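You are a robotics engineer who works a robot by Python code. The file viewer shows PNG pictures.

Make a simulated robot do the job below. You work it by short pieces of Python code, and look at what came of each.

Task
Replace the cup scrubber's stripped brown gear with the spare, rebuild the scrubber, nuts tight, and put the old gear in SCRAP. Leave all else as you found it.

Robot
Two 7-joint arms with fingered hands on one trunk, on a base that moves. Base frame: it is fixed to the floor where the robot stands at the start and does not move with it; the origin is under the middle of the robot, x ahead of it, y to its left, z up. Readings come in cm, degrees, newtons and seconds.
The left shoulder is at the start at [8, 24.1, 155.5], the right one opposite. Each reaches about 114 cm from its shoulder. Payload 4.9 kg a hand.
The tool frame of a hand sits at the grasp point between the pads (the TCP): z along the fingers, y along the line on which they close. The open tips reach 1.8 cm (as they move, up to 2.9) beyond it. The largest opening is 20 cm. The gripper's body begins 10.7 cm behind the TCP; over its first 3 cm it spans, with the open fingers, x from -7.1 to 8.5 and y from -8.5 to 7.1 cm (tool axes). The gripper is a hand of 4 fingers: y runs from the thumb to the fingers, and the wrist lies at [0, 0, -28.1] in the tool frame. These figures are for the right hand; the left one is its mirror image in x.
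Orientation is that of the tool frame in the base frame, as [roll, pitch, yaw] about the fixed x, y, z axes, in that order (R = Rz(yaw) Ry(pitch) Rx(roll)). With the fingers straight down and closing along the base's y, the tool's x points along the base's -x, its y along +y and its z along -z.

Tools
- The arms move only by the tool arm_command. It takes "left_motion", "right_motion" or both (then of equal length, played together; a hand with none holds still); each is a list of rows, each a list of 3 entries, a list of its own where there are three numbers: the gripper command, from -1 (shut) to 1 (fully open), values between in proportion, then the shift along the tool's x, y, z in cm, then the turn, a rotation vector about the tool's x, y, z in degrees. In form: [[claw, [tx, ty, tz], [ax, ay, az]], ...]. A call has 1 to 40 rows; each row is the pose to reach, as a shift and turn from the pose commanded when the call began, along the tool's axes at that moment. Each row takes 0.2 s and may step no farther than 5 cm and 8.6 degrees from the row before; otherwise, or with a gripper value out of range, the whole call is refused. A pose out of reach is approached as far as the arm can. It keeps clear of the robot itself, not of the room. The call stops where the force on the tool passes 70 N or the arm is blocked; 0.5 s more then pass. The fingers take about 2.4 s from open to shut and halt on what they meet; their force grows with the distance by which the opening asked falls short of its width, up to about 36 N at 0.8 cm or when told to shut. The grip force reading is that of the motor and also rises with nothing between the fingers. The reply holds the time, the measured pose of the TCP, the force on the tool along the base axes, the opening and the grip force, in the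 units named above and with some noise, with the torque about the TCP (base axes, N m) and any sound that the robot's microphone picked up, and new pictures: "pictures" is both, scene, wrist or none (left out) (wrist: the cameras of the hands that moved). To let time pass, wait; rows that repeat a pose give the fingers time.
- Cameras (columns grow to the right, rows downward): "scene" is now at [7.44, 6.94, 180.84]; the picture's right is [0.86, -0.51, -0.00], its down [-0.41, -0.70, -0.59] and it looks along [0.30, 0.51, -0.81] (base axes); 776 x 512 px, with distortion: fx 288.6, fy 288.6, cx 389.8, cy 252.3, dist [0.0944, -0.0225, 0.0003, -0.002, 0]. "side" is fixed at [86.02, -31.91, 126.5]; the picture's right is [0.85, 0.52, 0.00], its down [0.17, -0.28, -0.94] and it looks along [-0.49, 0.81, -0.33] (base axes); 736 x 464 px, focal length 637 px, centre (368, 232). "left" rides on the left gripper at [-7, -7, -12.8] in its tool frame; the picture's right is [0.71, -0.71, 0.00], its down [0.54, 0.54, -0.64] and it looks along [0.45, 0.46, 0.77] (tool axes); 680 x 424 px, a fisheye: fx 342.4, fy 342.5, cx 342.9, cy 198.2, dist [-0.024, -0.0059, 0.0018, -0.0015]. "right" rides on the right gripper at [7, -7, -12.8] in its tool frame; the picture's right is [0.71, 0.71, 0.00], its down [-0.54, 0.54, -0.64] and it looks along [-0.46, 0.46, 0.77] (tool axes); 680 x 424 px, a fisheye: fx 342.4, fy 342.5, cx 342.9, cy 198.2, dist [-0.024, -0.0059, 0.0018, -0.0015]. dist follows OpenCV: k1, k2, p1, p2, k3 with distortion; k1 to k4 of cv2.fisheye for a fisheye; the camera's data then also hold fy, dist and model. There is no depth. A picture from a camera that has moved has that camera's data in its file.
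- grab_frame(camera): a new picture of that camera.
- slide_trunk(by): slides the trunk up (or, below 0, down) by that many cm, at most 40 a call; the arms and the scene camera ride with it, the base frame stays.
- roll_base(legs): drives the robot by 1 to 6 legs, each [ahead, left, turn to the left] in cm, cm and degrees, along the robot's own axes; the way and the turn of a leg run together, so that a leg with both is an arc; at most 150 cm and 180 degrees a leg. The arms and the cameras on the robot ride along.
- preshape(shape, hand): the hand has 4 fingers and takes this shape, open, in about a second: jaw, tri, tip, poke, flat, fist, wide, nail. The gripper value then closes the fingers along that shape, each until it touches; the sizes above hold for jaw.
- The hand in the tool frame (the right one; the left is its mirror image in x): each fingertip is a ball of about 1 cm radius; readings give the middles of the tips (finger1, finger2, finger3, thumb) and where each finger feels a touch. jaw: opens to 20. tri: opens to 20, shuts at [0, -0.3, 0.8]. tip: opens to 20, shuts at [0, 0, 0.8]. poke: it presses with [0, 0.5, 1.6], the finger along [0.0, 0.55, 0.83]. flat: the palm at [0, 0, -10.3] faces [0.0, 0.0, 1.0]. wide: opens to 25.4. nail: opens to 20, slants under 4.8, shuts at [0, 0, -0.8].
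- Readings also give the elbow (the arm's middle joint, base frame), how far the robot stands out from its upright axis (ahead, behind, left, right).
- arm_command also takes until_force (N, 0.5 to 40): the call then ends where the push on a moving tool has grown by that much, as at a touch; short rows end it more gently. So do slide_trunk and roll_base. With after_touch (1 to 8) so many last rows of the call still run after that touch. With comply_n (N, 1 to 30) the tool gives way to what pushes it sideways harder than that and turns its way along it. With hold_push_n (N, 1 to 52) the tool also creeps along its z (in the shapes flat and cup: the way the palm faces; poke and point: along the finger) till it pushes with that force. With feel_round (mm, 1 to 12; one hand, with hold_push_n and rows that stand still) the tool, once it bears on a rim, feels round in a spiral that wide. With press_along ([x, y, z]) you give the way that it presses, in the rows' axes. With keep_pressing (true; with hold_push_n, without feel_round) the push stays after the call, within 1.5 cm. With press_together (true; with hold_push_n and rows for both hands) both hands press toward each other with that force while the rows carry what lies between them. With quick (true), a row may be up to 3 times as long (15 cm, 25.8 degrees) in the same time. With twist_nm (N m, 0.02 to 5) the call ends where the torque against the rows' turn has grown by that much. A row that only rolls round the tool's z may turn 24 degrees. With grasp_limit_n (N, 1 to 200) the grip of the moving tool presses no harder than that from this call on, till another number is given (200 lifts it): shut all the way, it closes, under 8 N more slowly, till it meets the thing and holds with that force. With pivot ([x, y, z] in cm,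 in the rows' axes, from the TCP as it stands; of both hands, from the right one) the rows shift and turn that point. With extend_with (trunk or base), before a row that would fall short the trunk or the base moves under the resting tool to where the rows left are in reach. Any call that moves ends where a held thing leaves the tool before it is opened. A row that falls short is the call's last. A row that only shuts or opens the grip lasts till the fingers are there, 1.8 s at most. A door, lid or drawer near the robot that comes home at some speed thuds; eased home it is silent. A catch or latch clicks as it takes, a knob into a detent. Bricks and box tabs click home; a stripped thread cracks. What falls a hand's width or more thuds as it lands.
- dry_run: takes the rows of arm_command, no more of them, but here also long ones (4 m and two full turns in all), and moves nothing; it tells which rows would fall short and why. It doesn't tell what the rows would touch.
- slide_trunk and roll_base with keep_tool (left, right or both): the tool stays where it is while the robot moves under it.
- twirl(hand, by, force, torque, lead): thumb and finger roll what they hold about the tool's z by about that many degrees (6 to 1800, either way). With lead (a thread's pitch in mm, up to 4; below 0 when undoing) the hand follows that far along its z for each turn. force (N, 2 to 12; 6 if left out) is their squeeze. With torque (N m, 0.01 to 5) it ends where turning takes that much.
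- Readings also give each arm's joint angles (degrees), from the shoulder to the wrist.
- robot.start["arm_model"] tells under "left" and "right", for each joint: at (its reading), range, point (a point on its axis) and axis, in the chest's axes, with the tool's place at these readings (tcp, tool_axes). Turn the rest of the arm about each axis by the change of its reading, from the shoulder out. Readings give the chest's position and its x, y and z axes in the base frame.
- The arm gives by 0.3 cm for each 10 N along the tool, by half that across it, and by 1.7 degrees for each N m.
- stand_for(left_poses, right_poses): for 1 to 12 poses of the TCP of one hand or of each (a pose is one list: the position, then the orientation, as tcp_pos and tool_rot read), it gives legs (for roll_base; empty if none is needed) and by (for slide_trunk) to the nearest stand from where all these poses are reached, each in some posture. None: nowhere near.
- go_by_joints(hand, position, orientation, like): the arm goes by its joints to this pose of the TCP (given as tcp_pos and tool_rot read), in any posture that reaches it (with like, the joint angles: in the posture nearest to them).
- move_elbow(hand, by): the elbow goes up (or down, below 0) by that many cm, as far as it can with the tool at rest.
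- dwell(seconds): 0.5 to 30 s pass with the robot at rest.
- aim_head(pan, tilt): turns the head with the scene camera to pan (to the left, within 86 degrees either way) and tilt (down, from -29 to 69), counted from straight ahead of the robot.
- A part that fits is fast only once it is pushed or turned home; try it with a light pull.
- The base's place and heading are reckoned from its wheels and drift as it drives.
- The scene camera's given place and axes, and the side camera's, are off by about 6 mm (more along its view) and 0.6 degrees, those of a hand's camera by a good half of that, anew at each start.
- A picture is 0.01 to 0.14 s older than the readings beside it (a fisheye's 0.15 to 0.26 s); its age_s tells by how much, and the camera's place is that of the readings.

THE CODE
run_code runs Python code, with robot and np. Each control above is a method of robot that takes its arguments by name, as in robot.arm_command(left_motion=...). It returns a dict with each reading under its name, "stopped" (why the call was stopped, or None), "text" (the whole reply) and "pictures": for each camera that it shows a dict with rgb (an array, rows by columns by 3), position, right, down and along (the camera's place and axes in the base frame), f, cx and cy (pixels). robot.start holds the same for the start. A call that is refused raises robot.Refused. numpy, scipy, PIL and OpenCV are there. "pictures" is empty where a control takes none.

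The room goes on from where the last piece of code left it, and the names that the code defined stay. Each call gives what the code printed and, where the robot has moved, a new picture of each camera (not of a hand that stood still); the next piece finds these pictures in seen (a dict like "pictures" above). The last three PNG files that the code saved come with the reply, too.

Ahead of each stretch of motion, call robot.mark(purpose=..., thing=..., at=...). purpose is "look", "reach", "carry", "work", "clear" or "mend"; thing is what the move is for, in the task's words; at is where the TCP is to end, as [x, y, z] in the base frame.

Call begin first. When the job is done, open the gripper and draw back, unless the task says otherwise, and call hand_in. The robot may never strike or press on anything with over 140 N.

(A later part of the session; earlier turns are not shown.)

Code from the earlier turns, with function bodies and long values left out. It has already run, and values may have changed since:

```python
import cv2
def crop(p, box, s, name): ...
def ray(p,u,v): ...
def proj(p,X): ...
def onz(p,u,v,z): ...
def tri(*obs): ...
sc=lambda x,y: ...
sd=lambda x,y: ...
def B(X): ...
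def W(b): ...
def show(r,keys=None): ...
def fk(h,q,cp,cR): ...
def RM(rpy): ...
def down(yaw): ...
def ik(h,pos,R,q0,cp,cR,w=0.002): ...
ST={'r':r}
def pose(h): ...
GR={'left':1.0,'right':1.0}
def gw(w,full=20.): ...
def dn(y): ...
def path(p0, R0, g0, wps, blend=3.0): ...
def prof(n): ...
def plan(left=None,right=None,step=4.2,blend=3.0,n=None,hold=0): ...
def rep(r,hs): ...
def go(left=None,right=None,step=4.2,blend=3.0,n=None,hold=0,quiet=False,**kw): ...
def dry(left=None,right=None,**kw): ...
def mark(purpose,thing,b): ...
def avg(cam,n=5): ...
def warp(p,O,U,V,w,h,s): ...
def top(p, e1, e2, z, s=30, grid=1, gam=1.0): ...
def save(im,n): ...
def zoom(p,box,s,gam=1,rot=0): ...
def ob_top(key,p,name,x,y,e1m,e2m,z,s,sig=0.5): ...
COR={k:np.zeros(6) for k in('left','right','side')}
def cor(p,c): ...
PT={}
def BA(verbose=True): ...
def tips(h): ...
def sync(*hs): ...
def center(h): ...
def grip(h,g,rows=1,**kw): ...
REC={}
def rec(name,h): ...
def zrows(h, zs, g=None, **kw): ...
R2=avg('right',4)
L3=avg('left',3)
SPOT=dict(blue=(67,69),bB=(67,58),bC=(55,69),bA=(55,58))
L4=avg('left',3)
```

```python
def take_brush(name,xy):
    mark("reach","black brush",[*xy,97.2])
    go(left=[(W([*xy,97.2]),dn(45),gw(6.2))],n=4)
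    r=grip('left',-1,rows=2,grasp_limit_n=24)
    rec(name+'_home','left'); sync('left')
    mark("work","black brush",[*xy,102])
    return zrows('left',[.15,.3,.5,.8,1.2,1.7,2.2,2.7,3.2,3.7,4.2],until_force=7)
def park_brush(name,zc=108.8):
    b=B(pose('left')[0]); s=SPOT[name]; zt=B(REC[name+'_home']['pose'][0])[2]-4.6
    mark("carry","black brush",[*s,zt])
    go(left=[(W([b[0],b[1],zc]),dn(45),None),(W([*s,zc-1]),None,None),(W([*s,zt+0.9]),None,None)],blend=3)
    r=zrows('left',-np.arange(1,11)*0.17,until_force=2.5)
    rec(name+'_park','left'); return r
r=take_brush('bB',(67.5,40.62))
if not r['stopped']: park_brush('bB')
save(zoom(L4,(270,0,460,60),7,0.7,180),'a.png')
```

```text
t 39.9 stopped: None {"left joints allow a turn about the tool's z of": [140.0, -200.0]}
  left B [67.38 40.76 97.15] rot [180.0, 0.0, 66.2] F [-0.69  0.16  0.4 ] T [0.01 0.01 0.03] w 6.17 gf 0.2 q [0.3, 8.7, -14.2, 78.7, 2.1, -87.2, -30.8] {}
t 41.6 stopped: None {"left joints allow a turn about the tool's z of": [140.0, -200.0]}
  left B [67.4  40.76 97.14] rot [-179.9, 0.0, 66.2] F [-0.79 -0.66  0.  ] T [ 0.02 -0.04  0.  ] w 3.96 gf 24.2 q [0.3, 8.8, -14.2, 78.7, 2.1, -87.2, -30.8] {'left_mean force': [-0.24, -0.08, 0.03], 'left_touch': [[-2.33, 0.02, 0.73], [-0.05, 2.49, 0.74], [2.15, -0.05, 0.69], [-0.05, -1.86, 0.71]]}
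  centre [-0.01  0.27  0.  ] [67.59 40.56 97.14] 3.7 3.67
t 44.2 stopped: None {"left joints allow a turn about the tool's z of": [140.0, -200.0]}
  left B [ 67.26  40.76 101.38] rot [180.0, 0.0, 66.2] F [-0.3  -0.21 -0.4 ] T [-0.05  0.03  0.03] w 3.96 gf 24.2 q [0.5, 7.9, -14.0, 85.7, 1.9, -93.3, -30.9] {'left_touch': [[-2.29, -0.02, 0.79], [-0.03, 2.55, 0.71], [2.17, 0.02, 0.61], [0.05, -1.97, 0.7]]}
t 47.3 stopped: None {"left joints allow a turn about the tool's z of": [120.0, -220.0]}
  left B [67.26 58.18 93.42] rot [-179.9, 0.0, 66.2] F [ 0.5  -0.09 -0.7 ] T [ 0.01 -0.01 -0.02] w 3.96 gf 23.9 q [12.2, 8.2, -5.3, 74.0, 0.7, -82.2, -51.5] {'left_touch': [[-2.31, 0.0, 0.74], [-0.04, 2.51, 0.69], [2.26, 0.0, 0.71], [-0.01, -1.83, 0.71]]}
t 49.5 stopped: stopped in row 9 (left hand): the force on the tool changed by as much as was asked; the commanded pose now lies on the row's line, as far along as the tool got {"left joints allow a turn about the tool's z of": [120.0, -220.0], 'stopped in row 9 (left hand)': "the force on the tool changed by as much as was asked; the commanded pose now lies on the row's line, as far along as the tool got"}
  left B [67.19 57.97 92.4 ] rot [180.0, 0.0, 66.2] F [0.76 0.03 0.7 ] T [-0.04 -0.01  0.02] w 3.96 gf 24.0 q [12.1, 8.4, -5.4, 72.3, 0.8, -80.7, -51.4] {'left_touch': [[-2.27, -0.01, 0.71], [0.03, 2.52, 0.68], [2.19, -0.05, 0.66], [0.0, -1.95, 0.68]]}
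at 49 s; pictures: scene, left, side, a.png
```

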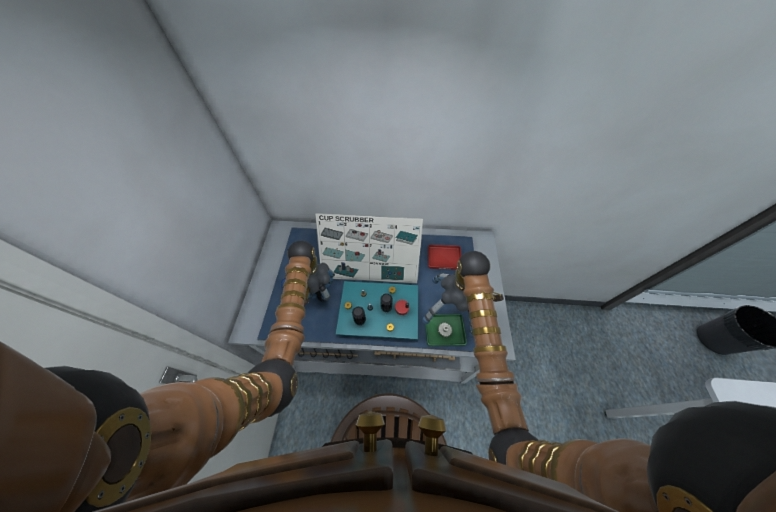

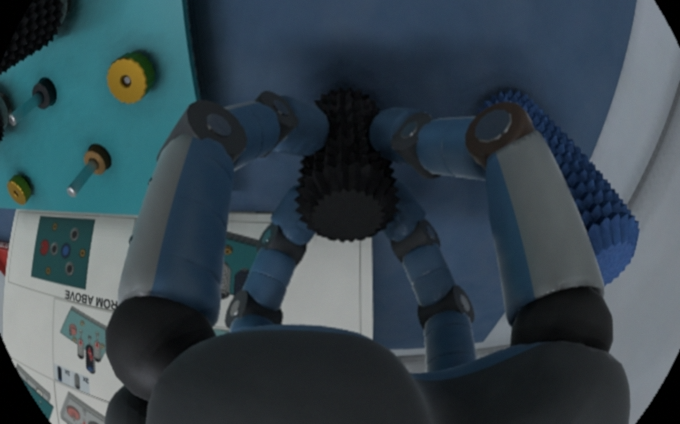

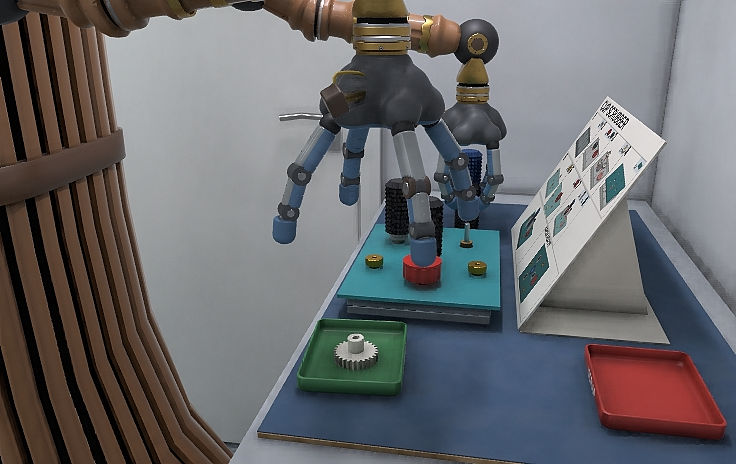

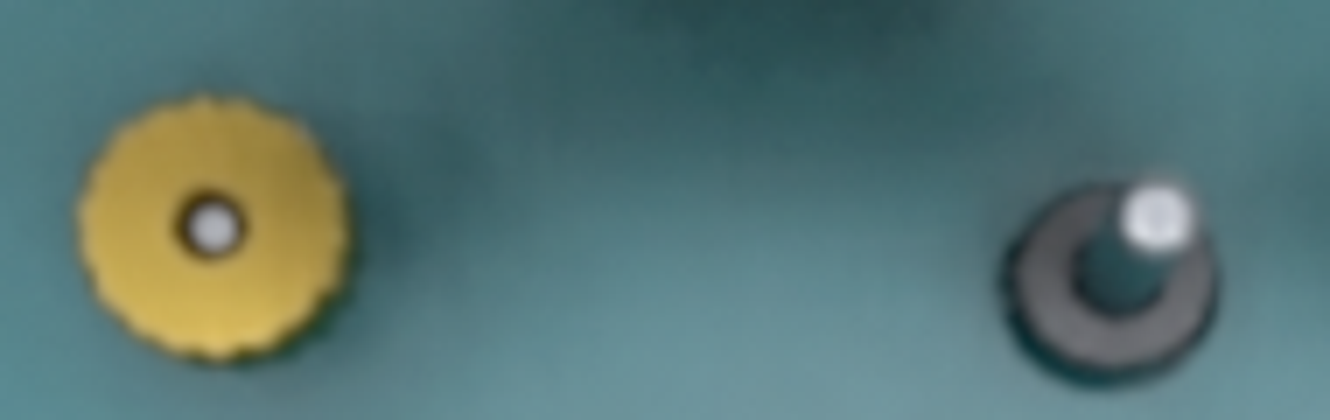

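```python
def leave_to(xy,ztop=103.5,zend=100.3,thing="black brush"):
    b=B(pose('left')[0])
    mark("clear",thing,[b[0],b[1],ztop]); grip('left',gw(7.0))
    mark("reach",thing,[*xy,zend])
    return go(left=[(W([b[0],b[1],ztop]),dn(45),None),(W([*xy,ztop]),None,None),(W([*xy,zend]),None,None)])
leave_to((56.1,40.85))
L5=avg('left',3)
r=take_brush('bC',(56.15,40.8))
if not r['stopped']: park_brush('bC')
```

```text
t 50.9 stopped: None {"left joints allow a turn about the tool's z of": [120.0, -220.0]}
  left B [67.18 57.97 92.41] rot [180.0, 0.0, 66.2] F [-0.67  0.48  0.1 ] T [ 0.02  0.02 -0.02] w 7.1 gf 0.0 q [12.1, 8.4, -5.4, 72.3, 0.8, -80.6, -51.4] {'left_mean force': [0.0, 0.05, 0.53]}
  centre [-0.01  0.07  0.  ] [67.23 57.91 92.41] 6.95 6.89
t 53.7 stopped: None {"left joints allow a turn about the tool's z of": [140.0, -200.0]}
  left B [ 55.97  40.61 100.15] rot [-179.9, 0.0, 66.2] F [ 0.52  0.23 -0.7 ] T [-0.01 -0.01  0.01] w 7.05 gf 0.0 q [1.5, -6.5, -15.0, 99.4, -1.7, -93.3, -31.2] {}
t 54.7 stopped: None {"left joints allow a turn about the tool's z of": [140.0, -200.0]}
  left B [56.03 40.63 97.35] rot [-179.9, 0.0, 66.2] F [-1.08  0.53  0.6 ] T [-0.01  0.01 -0.02] w 6.17 gf 0.1 q [1.4, -6.1, -14.9, 95.0, -1.6, -89.2, -31.0] {}
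t 56.4 stopped: None {"left joints allow a turn about the tool's z of": [140.0, -200.0]}
  left B [56.03 40.66 97.35] rot [-179.9, 0.0, 66.2] F [-0.38  0.68 -0.1 ] T [0.   0.01 0.  ] w 4.23 gf 24.4 q [1.4, -6.1, -14.9, 95.0, -1.6, -89.2, -31.1] {'left_mean force': [-0.15, -0.15, 0.34], 'left_touch': [[-2.11, 0.05, 0.69], [0.06, 2.32, 0.73], [2.41, 0.05, 0.74], [0.01, -2.29, 0.62]]}
  centre [ 0.1 -0.1  0. ] [56.03 40.8  97.35] 3.7 3.68
t 59.0 stopped: None {"left joints allow a turn about the tool's z of": [140.0, -200.0]}
  left B [ 56.12  40.66 101.33] rot [180.0, 0.0, 66.2] F [ 0.76  0.03 -0.7 ] T [-0.01  0.    0.03] w 4.23 gf 24.7 q [1.3, -6.4, -14.8, 100.9, -1.6, -94.8, -31.2] {'left_touch': [[-2.14, -0.03, 0.71], [0.04, 2.22, 0.88], [2.43, -0.05, 0.67], [0.06, -2.26, 0.72]]}
t 63.2 stopped: None {"left joints allow a turn about the tool's z of": [100.0, -240.0]}
  left B [54.72 69.18 93.55] rot [-180.0, 0.1, 66.8] F [-0.53 -0.54 -0.7 ] T [ 0.01  0.04 -0.02] w 4.22 gf 23.8 q [15.4, -4.1, 8.8, 88.2, 0.6, -84.1, -68.2] {'left_touch': [[-2.12, -0.01, 0.8], [-0.01, 2.22, 0.76], [2.4, 0.05, 0.64], [-0.01, -2.33, 0.71]]}
t 65.5 stopped: stopped in row 9 (left hand): the force on the tool changed by as much as was asked; the commanded pose now lies on the row's line, as far along as the tool got {"left joints allow a turn about the tool's z of": [100.0, -240.0], 'stopped in row 9 (left hand)': "the force on the tool changed by as much as was asked; the commanded pose now lies on the row's line, as far along as the tool got"}
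  left B [54.91 69.06 92.53] rot [-180.0, 0.1, 66.8] F [ 0.56 -0.76  0.3 ] T [ 0.02 -0.03  0.  ] w 4.23 gf 24.0 q [15.4, -3.6, 8.9, 86.1, 0.6, -82.5, -68.3] {'left_touch': [[-2.06, 0.03, 0.68], [-0.04, 2.19, 0.85], [2.42, 0.07, 0.65], [-0.04, -2.28, 0.7]]}
at 66 s; pictures: scene, left, side
```

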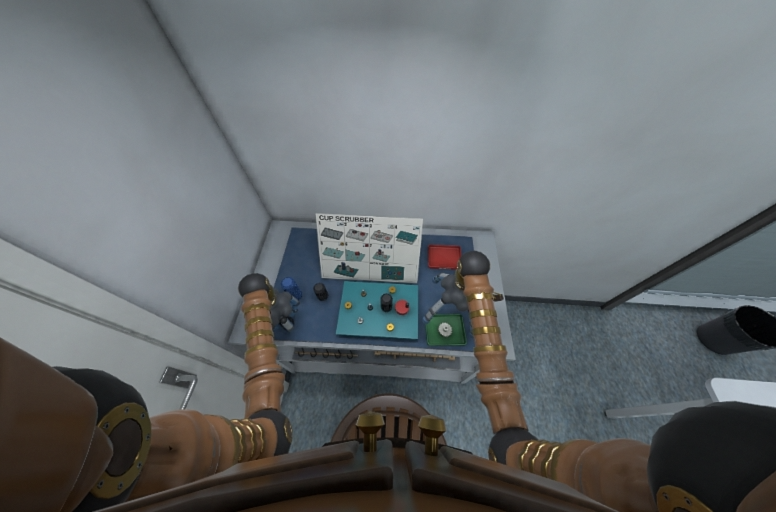

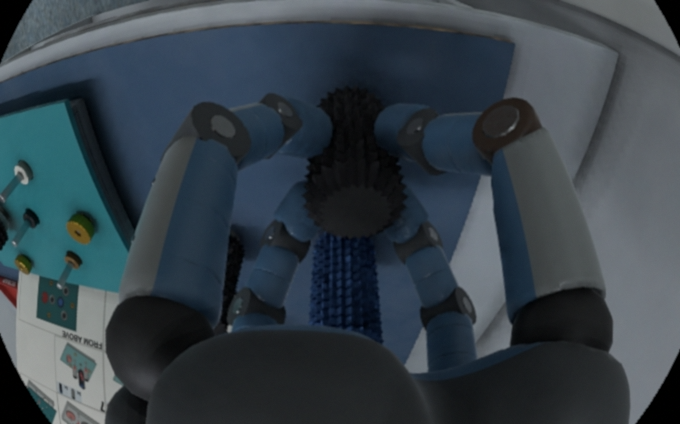

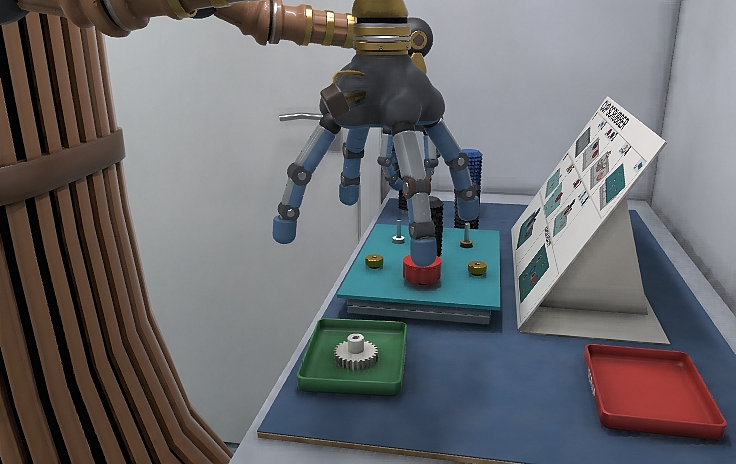

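```python
leave_to((61.65,30.85))
L6=avg('left',3)
r=take_brush('bA',(61.63,30.8))
if not r['stopped']: park_brush('bA',zc=104)
```

```text
t 67.0 stopped: None {"left joints allow a turn about the tool's z of": [100.0, -240.0]}
  left B [54.88 69.04 92.53] rot [-180.0, 0.1, 66.8] F [-0.19  0.07  0.7 ] T [-0.   -0.01  0.  ] w 7.18 gf 0.0 q [15.4, -3.6, 8.9, 86.1, 0.6, -82.5, -68.3] {'left_mean force': [-0.1, -0.11, 0.61]}
  centre [ 0.06 -0.02  0.  ] [54.91 69.1  92.53] 6.93 6.84
t 70.6 stopped: None {"left joints allow a turn about the tool's z of": [150.0, -190.0]}
  left B [ 61.48  30.68 100.34] rot [-179.8, 0.1, 66.2] F [-0.75  0.29  0.5 ] T [-0.   -0.01  0.  ] w 7.18 gf 0.0 q [-8.3, 5.1, -18.0, 87.4, 1.6, -92.3, -18.1] {}
t 72.7 stopped: None {"left joints allow a turn about the tool's z of": [150.0, -190.0]}
  left B [61.44 30.73 97.02] rot [-179.9, 0.1, 66.2] F [ 0.83  0.75 -0.2 ] T [ 0.    0.01 -0.02] w 6.27 gf 0.1 q [-8.4, 5.5, -18.0, 82.5, 1.7, -87.8, -18.1] {}
t 74.4 stopped: None {"left joints allow a turn about the tool's z of": [150.0, -190.0]}
  left B [61.5  30.93 96.95] rot [-179.8, 0.1, 66.2] F [ 0.34 -0.24  0.8 ] T [ 0.02 -0.03  0.01] w 3.99 gf 23.7 q [-8.4, 5.5, -18.0, 82.6, 1.7, -87.8, -18.2] {'left_mean force': [0.16, 0.11, 0.24], 'left_touch': [[-2.1, 0.11, 0.71], [0.03, 2.54, 0.68], [2.25, 0.0, 0.68], [-0.04, -1.95, 0.66]]}
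  centre [0.07 0.26 0.  ] [61.73 30.8  96.95] 3.76 3.64
t 77.1 stopped: None {"left joints allow a turn about the tool's z of": [150.0, -190.0]}
  left B [ 61.25  30.84 101.36] rot [-179.9, 0.1, 66.2] F [-0.05  0.98 -0.6 ] T [ 0.01 -0.05  0.02] w 3.98 gf 23.7 q [-8.2, 4.8, -17.8, 89.4, 1.5, -93.9, -18.4] {'left_touch': [[-2.12, -0.01, 0.71], [0.01, 2.43, 0.76], [2.32, -0.06, 0.76], [-0.01, -2.01, 0.72]]}
t 80.7 stopped: None {"left joints allow a turn about the tool's z of": [120.0, -230.0]}
  left B [55.25 58.07 93.12] rot [-180.0, -0.2, 66.2] F [ 0.04 -0.45 -0.7 ] T [ 0.02 -0.02  0.01] w 3.97 gf 23.8 q [7.4, -7.5, 1.9, 90.7, 0.1, -83.0, -53.8] {'left_touch': [[-2.23, 0.08, 0.7], [0.0, 2.54, 0.72], [2.33, 0.03, 0.72], [0.0, -2.07, 0.67]]}
t 82.7 stopped: stopped in row 7 (left hand): the force on the tool changed by as much as was asked; the commanded pose now lies on the row's line, as far along as the tool got {"left joints allow a turn about the tool's z of": [120.0, -230.0], 'stopped in row 7 (left hand)': "the force on the tool changed by as much as was asked; the commanded pose now lies on the row's line, as far along as the tool got"}
  left B [55.26 58.05 92.26] rot [-180.0, -0.1, 66.2] F [ 0.04  0.09 -0.3 ] T [-0.03  0.01  0.01] w 3.98 gf 24.4 q [7.4, -7.3, 2.0, 89.5, 0.2, -82.0, -53.9] {'left_touch': [[-2.23, -0.1, 0.71], [-0.02, 2.49, 0.63], [2.31, -0.02, 0.68], [-0.05, -1.99, 0.76]]}
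at 83 s; pictures: scene, left, side
```

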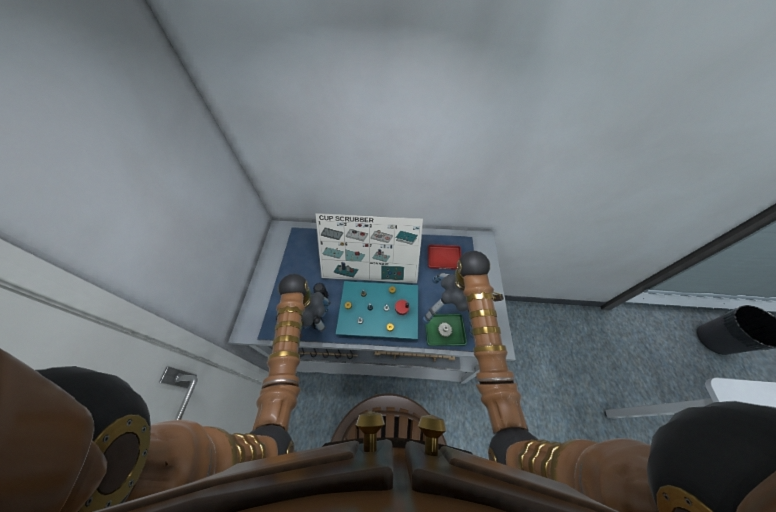

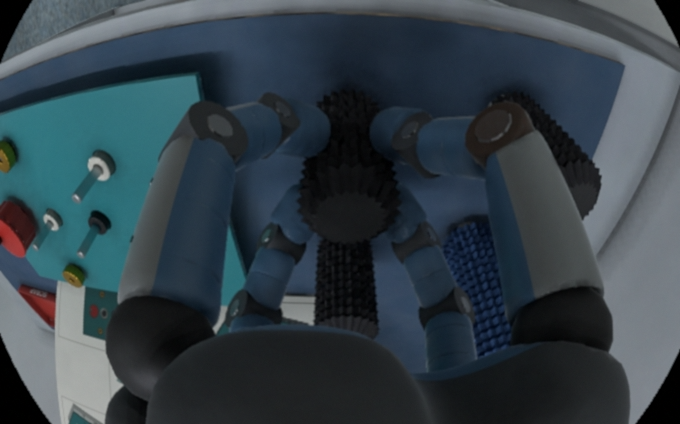

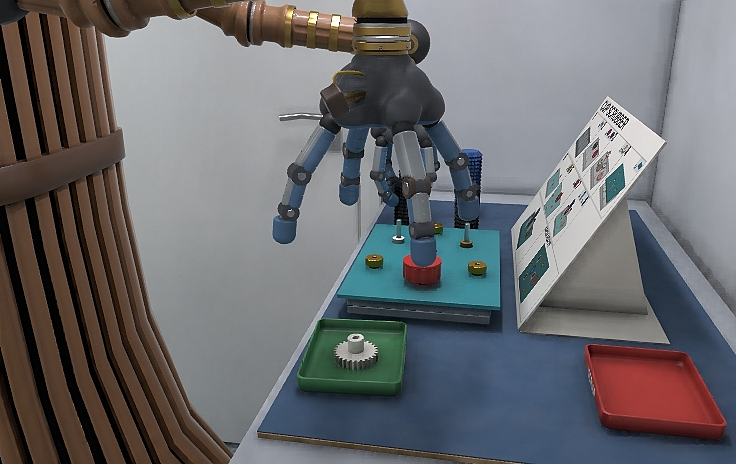

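```python
sync()
mark("clear","black brush",[55.26,58.05,103]); grip('left',gw(7.0))
mark("reach","crank",[61.5,24.5,97])
r=go(left=[(W([55.26,58.05,103]),dn(45),None)],right=[(W([61.5,24.5,105]),dn(225),gw(9))])
r=robot.slide_trunk(by=-8,keep_tool="left"); ST['r']=r; sync(); rep(r,['left','right'])
R3=avg('right',4)
save(top(cor(R3,COR['right']),(54,69),(17,32),91.78,s=60,gam=0.8),'a.png')
```

```text
t 84.1 stopped: None {"left joints allow a turn about the tool's z of": [120.0, -230.0]}
  left B [55.24 58.05 92.27] rot [-180.0, -0.2, 66.2] F [-0.3  -0.21  0.  ] T [-0.01  0.    0.01] w 6.97 gf 0.2 q [7.4, -7.3, 2.0, 89.5, 0.2, -82.0, -53.8] {'left_mean force': [-0.17, -0.17, 0.51]}
  centre [ 0.06 -0.02  0.  ] [55.27 58.11 92.27] 6.87 6.99
t 86.9 stopped: None {"left joints allow a turn about the tool's z of": [120.0, -230.0], "right joints allow a turn about the tool's z of": [280.0, -60.0]}
  left B [ 55.22  58.05 103.21] rot [-180.0, -0.1, 66.2] F [ 0.5   0.45 -0.7 ] T [ 0.02 -0.01 -0.02] w 6.97 gf 0.1 q [7.1, -8.9, 2.2, 106.1, 0.2, -97.0, -53.8] {}
  right B [ 61.53  24.41 105.25] rot [-179.9, -0.1, -113.6] F [-0.22 -0.02  0.2 ] T [ 0.   -0.02  0.03] w 8.68 gf 0.2 q [-23.1, 5.2, -2.4, 94.0, 0.1, -99.1, -110.2] {}
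t 88.7 stopped: None {}
  left B [ 55.21  58.   103.12] rot [-180.0, -0.1, 66.2] F [-0.61 -0.19 -0.9 ] T [ 0.02 -0.01  0.  ] w 6.97 gf 0.0 q [7.1, -7.6, 2.2, 115.9, 0.2, -108.0, -53.8] {}
  right B [61.48 24.32 97.21] rot [-179.9, -0.1, -113.6] F [ 0.1  -0.57  0.5 ] T [0.   0.   0.01] w 8.88 gf 0.1 q [-23.4, 5.1, -2.0, 93.8, 0.0, -98.8, -110.3] {}
at 89 s; pictures: scene, right, left, side, a.png
```

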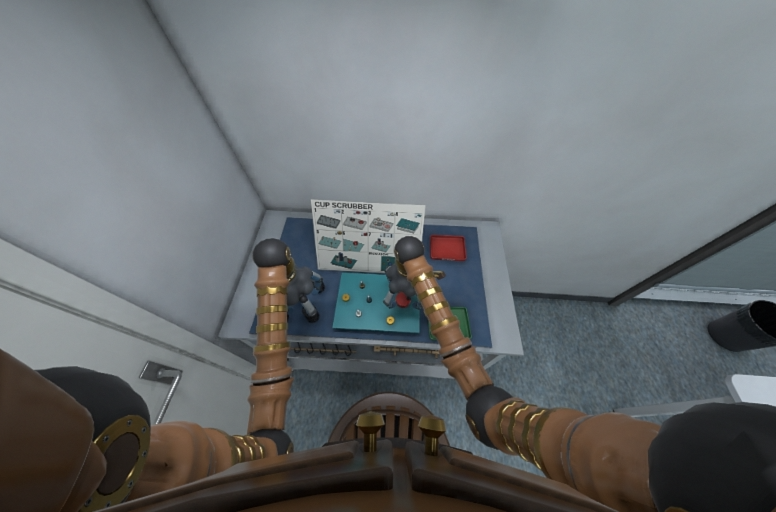

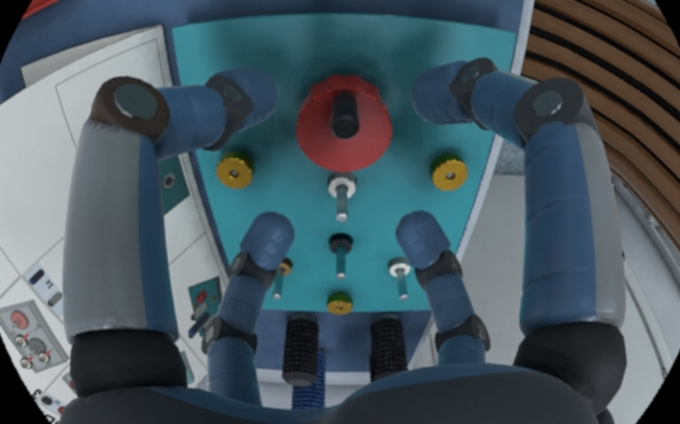

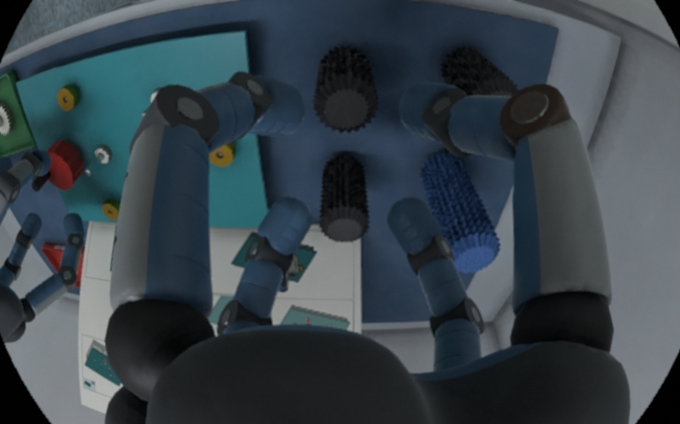

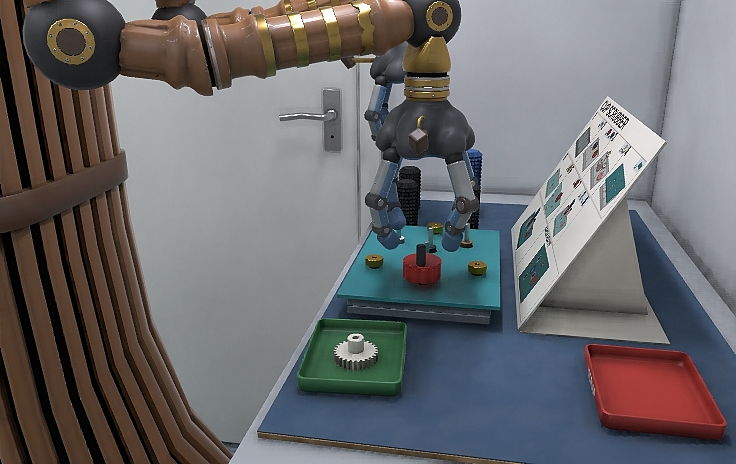

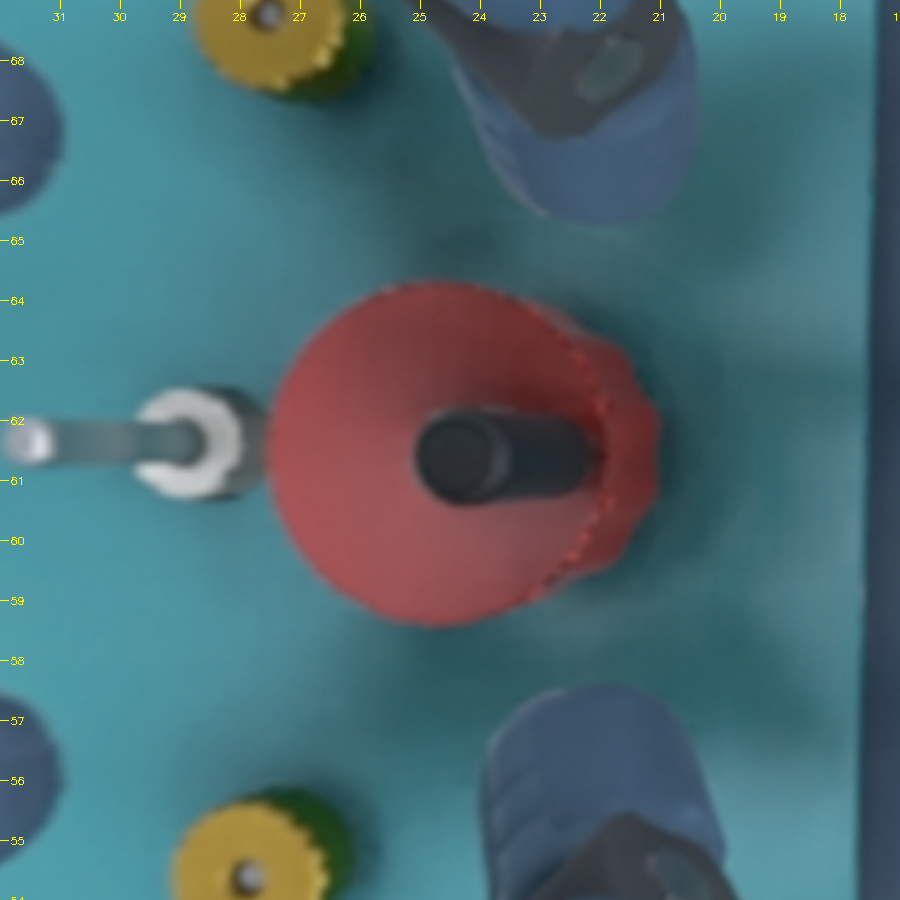

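```python
mark("reach","crank",[61.48,24.58,91.0])
go(right=[(W([61.48,24.58,91.0]),dn(225),gw(7.6))],step=2.2)
r=grip('right',-1,rows=2,grasp_limit_n=24)
rec('crank_home','right'); sync('right')
mark("work","crank",[61.48,24.58,95.2])
r=zrows('right',[.15,.3,.5,.8,1.2,1.7,2.2,2.7,3.2,3.7,4.2],until_force=7)
```

```text
t 90.4 stopped: None {"right joints allow a turn about the tool's z of": [280.0, -60.0]}
  right B [61.28 24.47 91.03] rot [-179.9, -0.2, -113.6] F [ 0.41 -0.05  0.  ] T [-0.01  0.04 -0.03] w 7.64 gf 0.1 q [-23.3, 5.3, -2.4, 85.1, 0.1, -90.3, -110.0] {}
t 92.5 stopped: None {"right joints allow a turn about the tool's z of": [280.0, -60.0]}
  right B [61.31 24.5  91.02] rot [-179.9, -0.1, -113.6] F [ 0.16  0.69 -1.2 ] T [ 0.01 -0.    0.04] w 5.16 gf 24.3 q [-23.3, 5.2, -2.4, 85.1, 0.1, -90.2, -110.0] {'right_mean force': [0.05, 0.46, -0.03], 'right_touch': [[2.7, -0.04, 0.69], [-0.02, 2.61, 0.77], [-2.75, 0.1, 0.86], [0.06, -2.83, 0.69]]}
  centre [-0.04 -0.11  0.  ] [61.41 24.45 91.02] 4.8 4.7
t 95.1 stopped: None {"right joints allow a turn about the tool's z of": [280.0, -60.0]}
  right B [61.5  24.53 95.19] rot [-179.9, 0.0, -113.6] F [-0.43  0.27 -0.9 ] T [ 0.01 -0.   -0.01] w 5.16 gf 23.9 q [-23.1, 5.1, -2.6, 91.0, 0.1, -96.0, -110.0] {'right_touch': [[2.73, -0.1, 0.68], [-0.15, 2.65, 0.8], [-2.83, 0.09, 0.8], [0.17, -2.85, 0.76]]}
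at 95 s; pictures: scene, right, side
```

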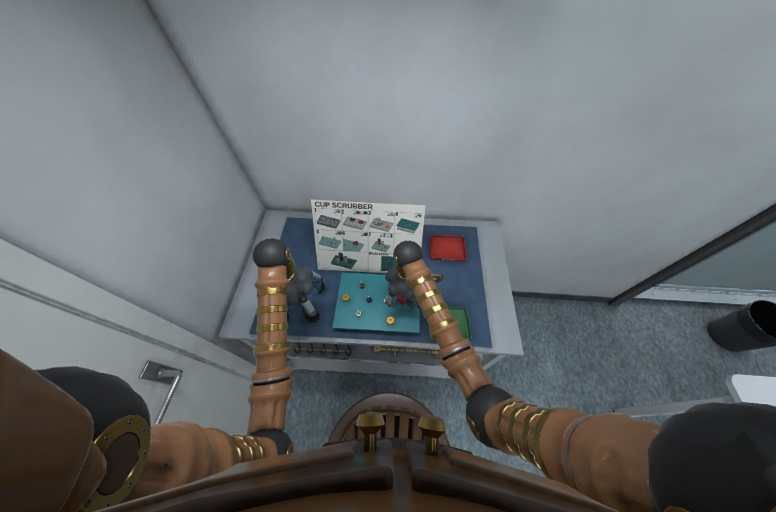

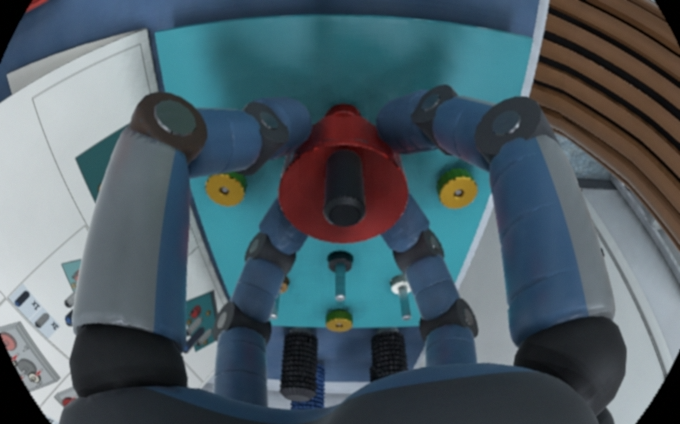

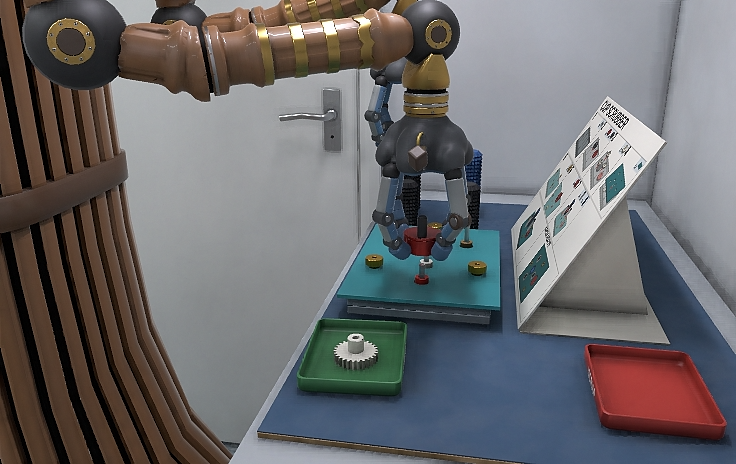

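```python
S2=avg('side',3)
mark("carry","crank",[74,-2,86.4])
go(right=[(W([62,22,96]),dn(225),None),(W([74,-2,94]),None,None),(W([74,-2,87.3]),None,None)])
r=zrows('right',-np.arange(1,11)*0.17,until_force=2.5)
rec('crank_park','right')
save(zoom(S2,(350,200,510,300),8,0.7),'a.png')
```

```text
t 98.6 stopped: None {"right joints allow a turn about the tool's z of": [350.0, -30.0]}
  right B [73.8  -1.96 87.37] rot [179.7, 0.2, -113.6] F [ 0.77 -0.51 -1.2 ] T [ 0.02 -0.02  0.  ] w 5.16 gf 24.2 q [-0.6, 17.9, 8.5, 63.5, -2.3, -81.1, -142.9] {'right_touch': [[2.81, -0.11, 0.64], [-0.17, 2.56, 0.7], [-2.83, 0.19, 0.82], [0.08, -2.8, 0.76]]}
t 100.1 stopped: stopped in row 5 (right hand): the force on the tool changed by as much as was asked; the commanded pose now lies on the row's line, as far along as the tool got {"right joints allow a turn about the tool's z of": [350.0, -30.0], 'stopped in row 5 (right hand)': "the force on the tool changed by as much as was asked; the commanded pose now lies on the row's line, as far along as the tool got"}
  right B [74.   -1.95 86.76] rot [179.7, 0.2, -113.6] F [ 0.21 -0.3   0.1 ] T [ 0.01 -0.    0.02] w 5.16 gf 24.6 q [-0.5, 18.2, 8.4, 62.3, -2.3, -80.2, -142.9] {'right_touch': [[2.74, -0.15, 0.76], [-0.03, 2.64, 0.73], [-2.81, 0.1, 0.77], [0.06, -2.77, 0.72]]}
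at 100 s; pictures: scene, right, side, a.png
```

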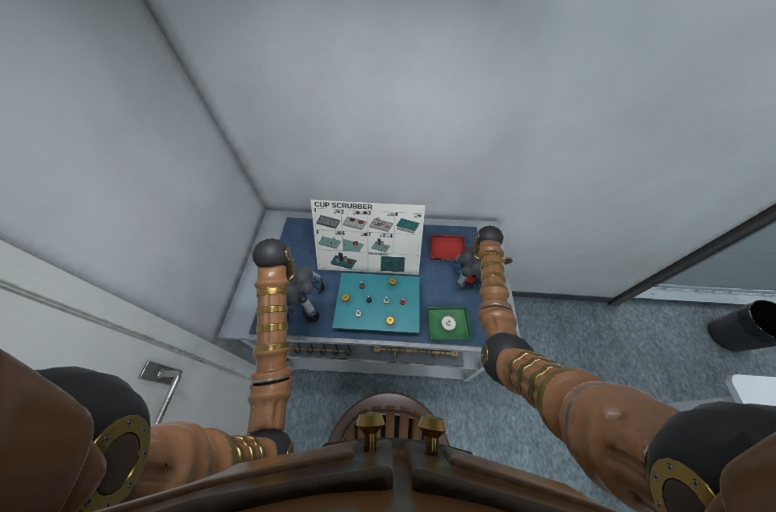

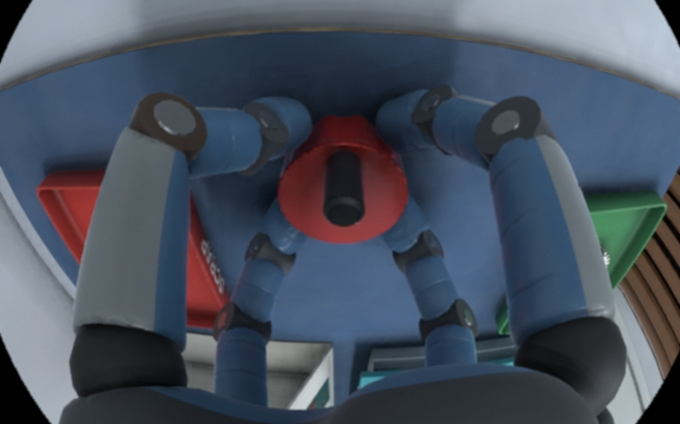

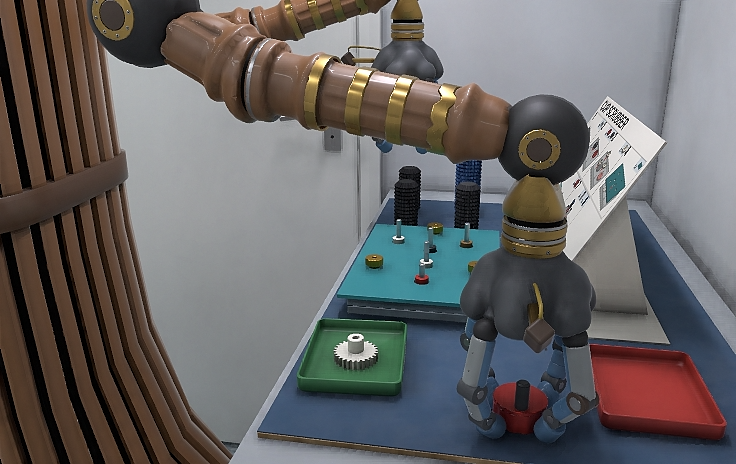

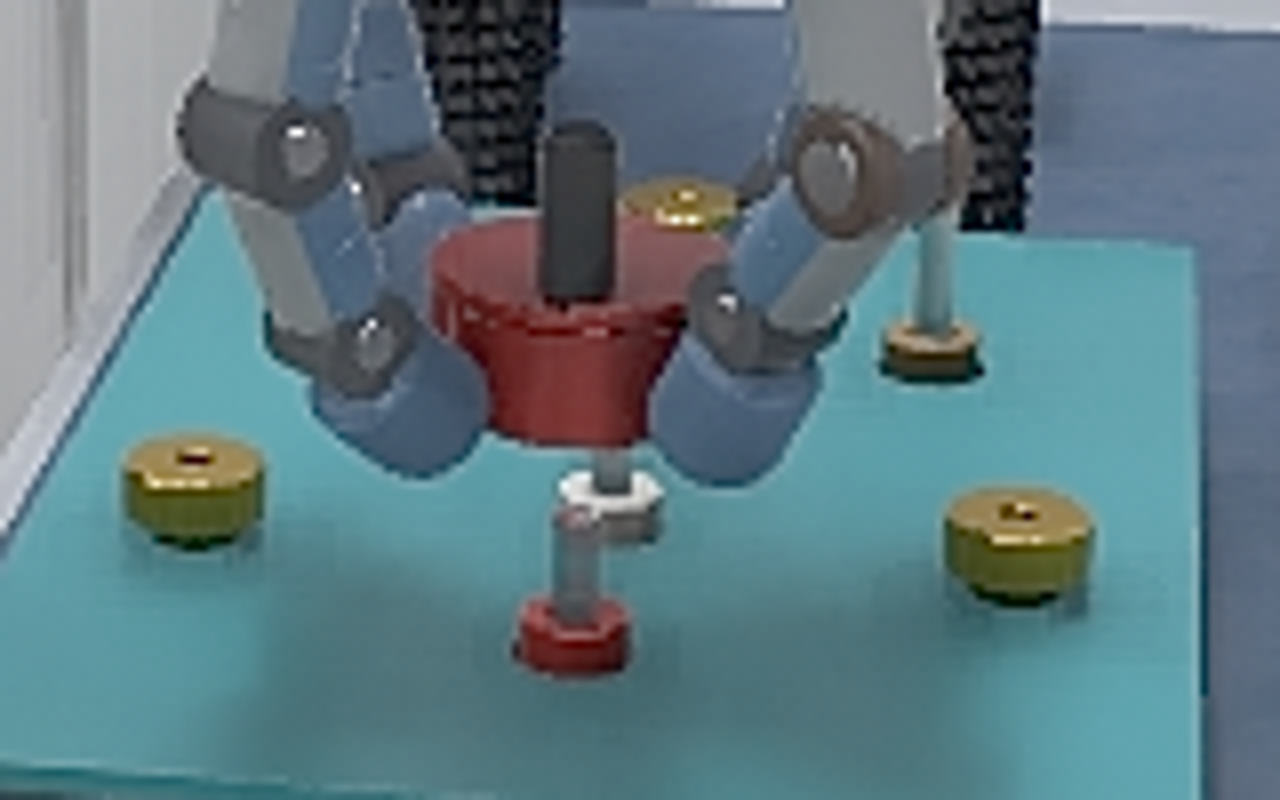

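```python
mark("clear","crank",[74,-1.95,95])
r=zrows('right',[0.2],g=gw(8.0))
mark("reach","front nut",[55,22,101])
go(right=[(W([74,-1.95,95]),dn(225),None),(W([55,22,101]),dn(90),gw(14))])
r=robot.preshape(shape='tip',hand='right'); ST['r']=r; GR['right']=1.0; sync('right'); rep(r,['right']); print(*tips('right'))
```

```text
t 100.7 stopped: None {"right joints allow a turn about the tool's z of": [350.0, -30.0]}
  right B [73.98 -1.96 86.92] rot [179.7, 0.2, -113.6] F [-0.13 -0.06 -0.2 ] T [ 0.   -0.02  0.04] w 5.41 gf 0.1 q [-0.6, 17.9, 8.4, 62.9, -2.3, -80.6, -142.8] {'right_touch': [[2.75, -0.08, 0.76], [-0.16, 2.56, 0.8], [-2.84, 0.07, 0.82], [0.06, -2.81, 0.7]]}
t 106.6 stopped: None {"right joints allow a turn about the tool's z of": [140.0, -190.0]}
  right B [ 55.05  22.22 100.91] rot [-179.8, 0.1, 111.0] F [ 0.45 -1.04  0.2 ] T [0.02 0.   0.01] w 13.83 gf 0.1 q [-24.0, -2.8, -2.1, 107.9, -0.2, -105.2, 25.7] {}
t 107.5 stopped: None {}
  right B [ 55.07  22.22 100.92] rot [-179.7, 0.1, 111.0] F [-0.35 -0.62 -0.1 ] T [ 0.05  0.01 -0.02] w 19.63 gf 0.0 q [-24.0, -2.8, -2.1, 107.9, -0.2, -105.2, 25.7] {}
[[ 14.46  -0.04  -1.3 ]
 [ -0.06  10.86   0.89]
 [-14.13   0.    -0.93]
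 [  0.   -10.94   0.74]] [[ 55.12  36.68 102.19]
 [ 65.93  22.1   99.97]
 [ 55.01   8.09 101.87]
 [ 44.13  22.28 100.24]]
at 108 s; pictures: scene, right, side
```

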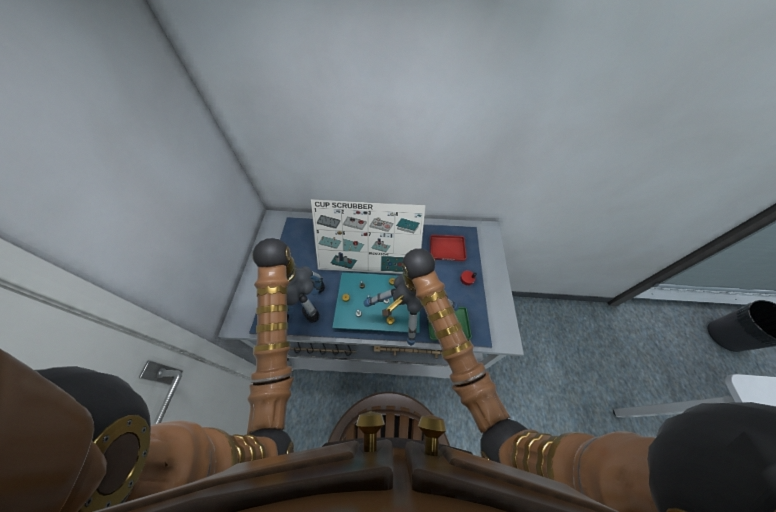

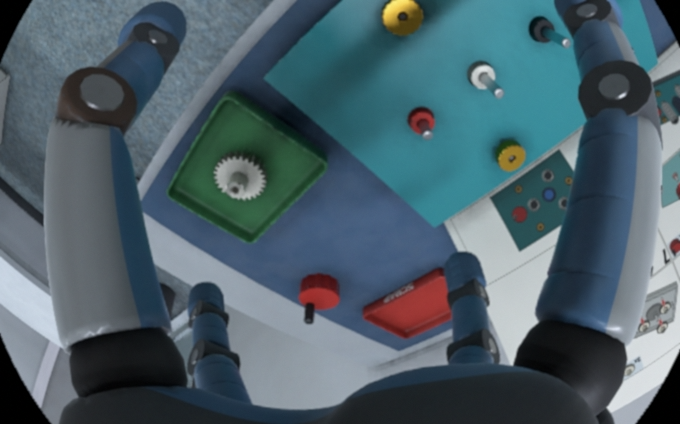

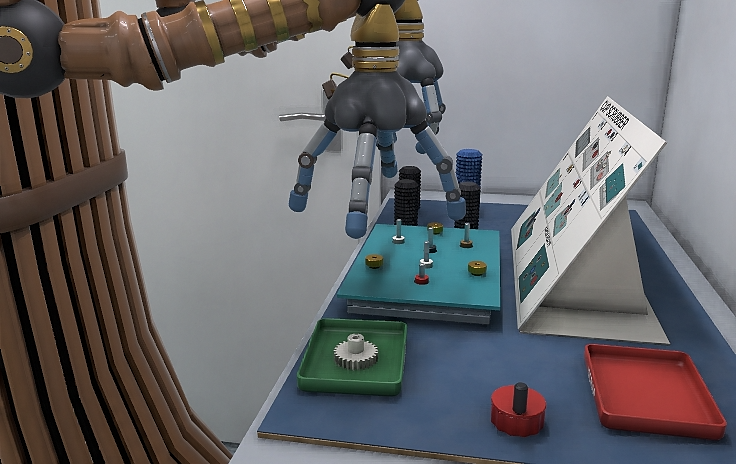

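```python
R4=avg('right',4); S3=avg('side',4); L7=avg('left',3)
def patch(p,key,b,half=2.0,s=60,gam=0.8):
    im=top(cor(p,COR[key]),(b[0]-half,b[0]+half),(b[1]-half,b[1]+half),b[2],s=s,grid=0,gam=gam); c=int(half*s)
    for d in(-1,1):
        cv2.line(im,(c+d*4,c),(c+d*14,c),(255,0,255),1); cv2.line(im,(c,c+d*4),(c,c+d*14),(255,0,255),1)
    return im
def sheet(views,pts,name,**kw):
    save(np.vstack([np.hstack([patch(p,k,b,**kw) for b in pts]) for k,p in views]),name)
PB={k:B(v) for k,v in PT.items()}
views=[('right',R3),('right',R4),('left',L4),('left',L7),('side',S3)]
pins=dict(pK=[61.48,24.55,90.9],pA=[61.63,30.76,92.1],pM=[61.78,37.34,92.1],pB=[67.62,40.53,92.1],pC=[56.12,40.79,92.1])
sheet(views,[PB['nA'],PB['nB'],PB['nC']],'a.png',half=2,s=70)
sheet(views,list(pins.values()),'b.png',half=2,s=70)
```

```text
at 108 s; pictures: a.png, b.png
```

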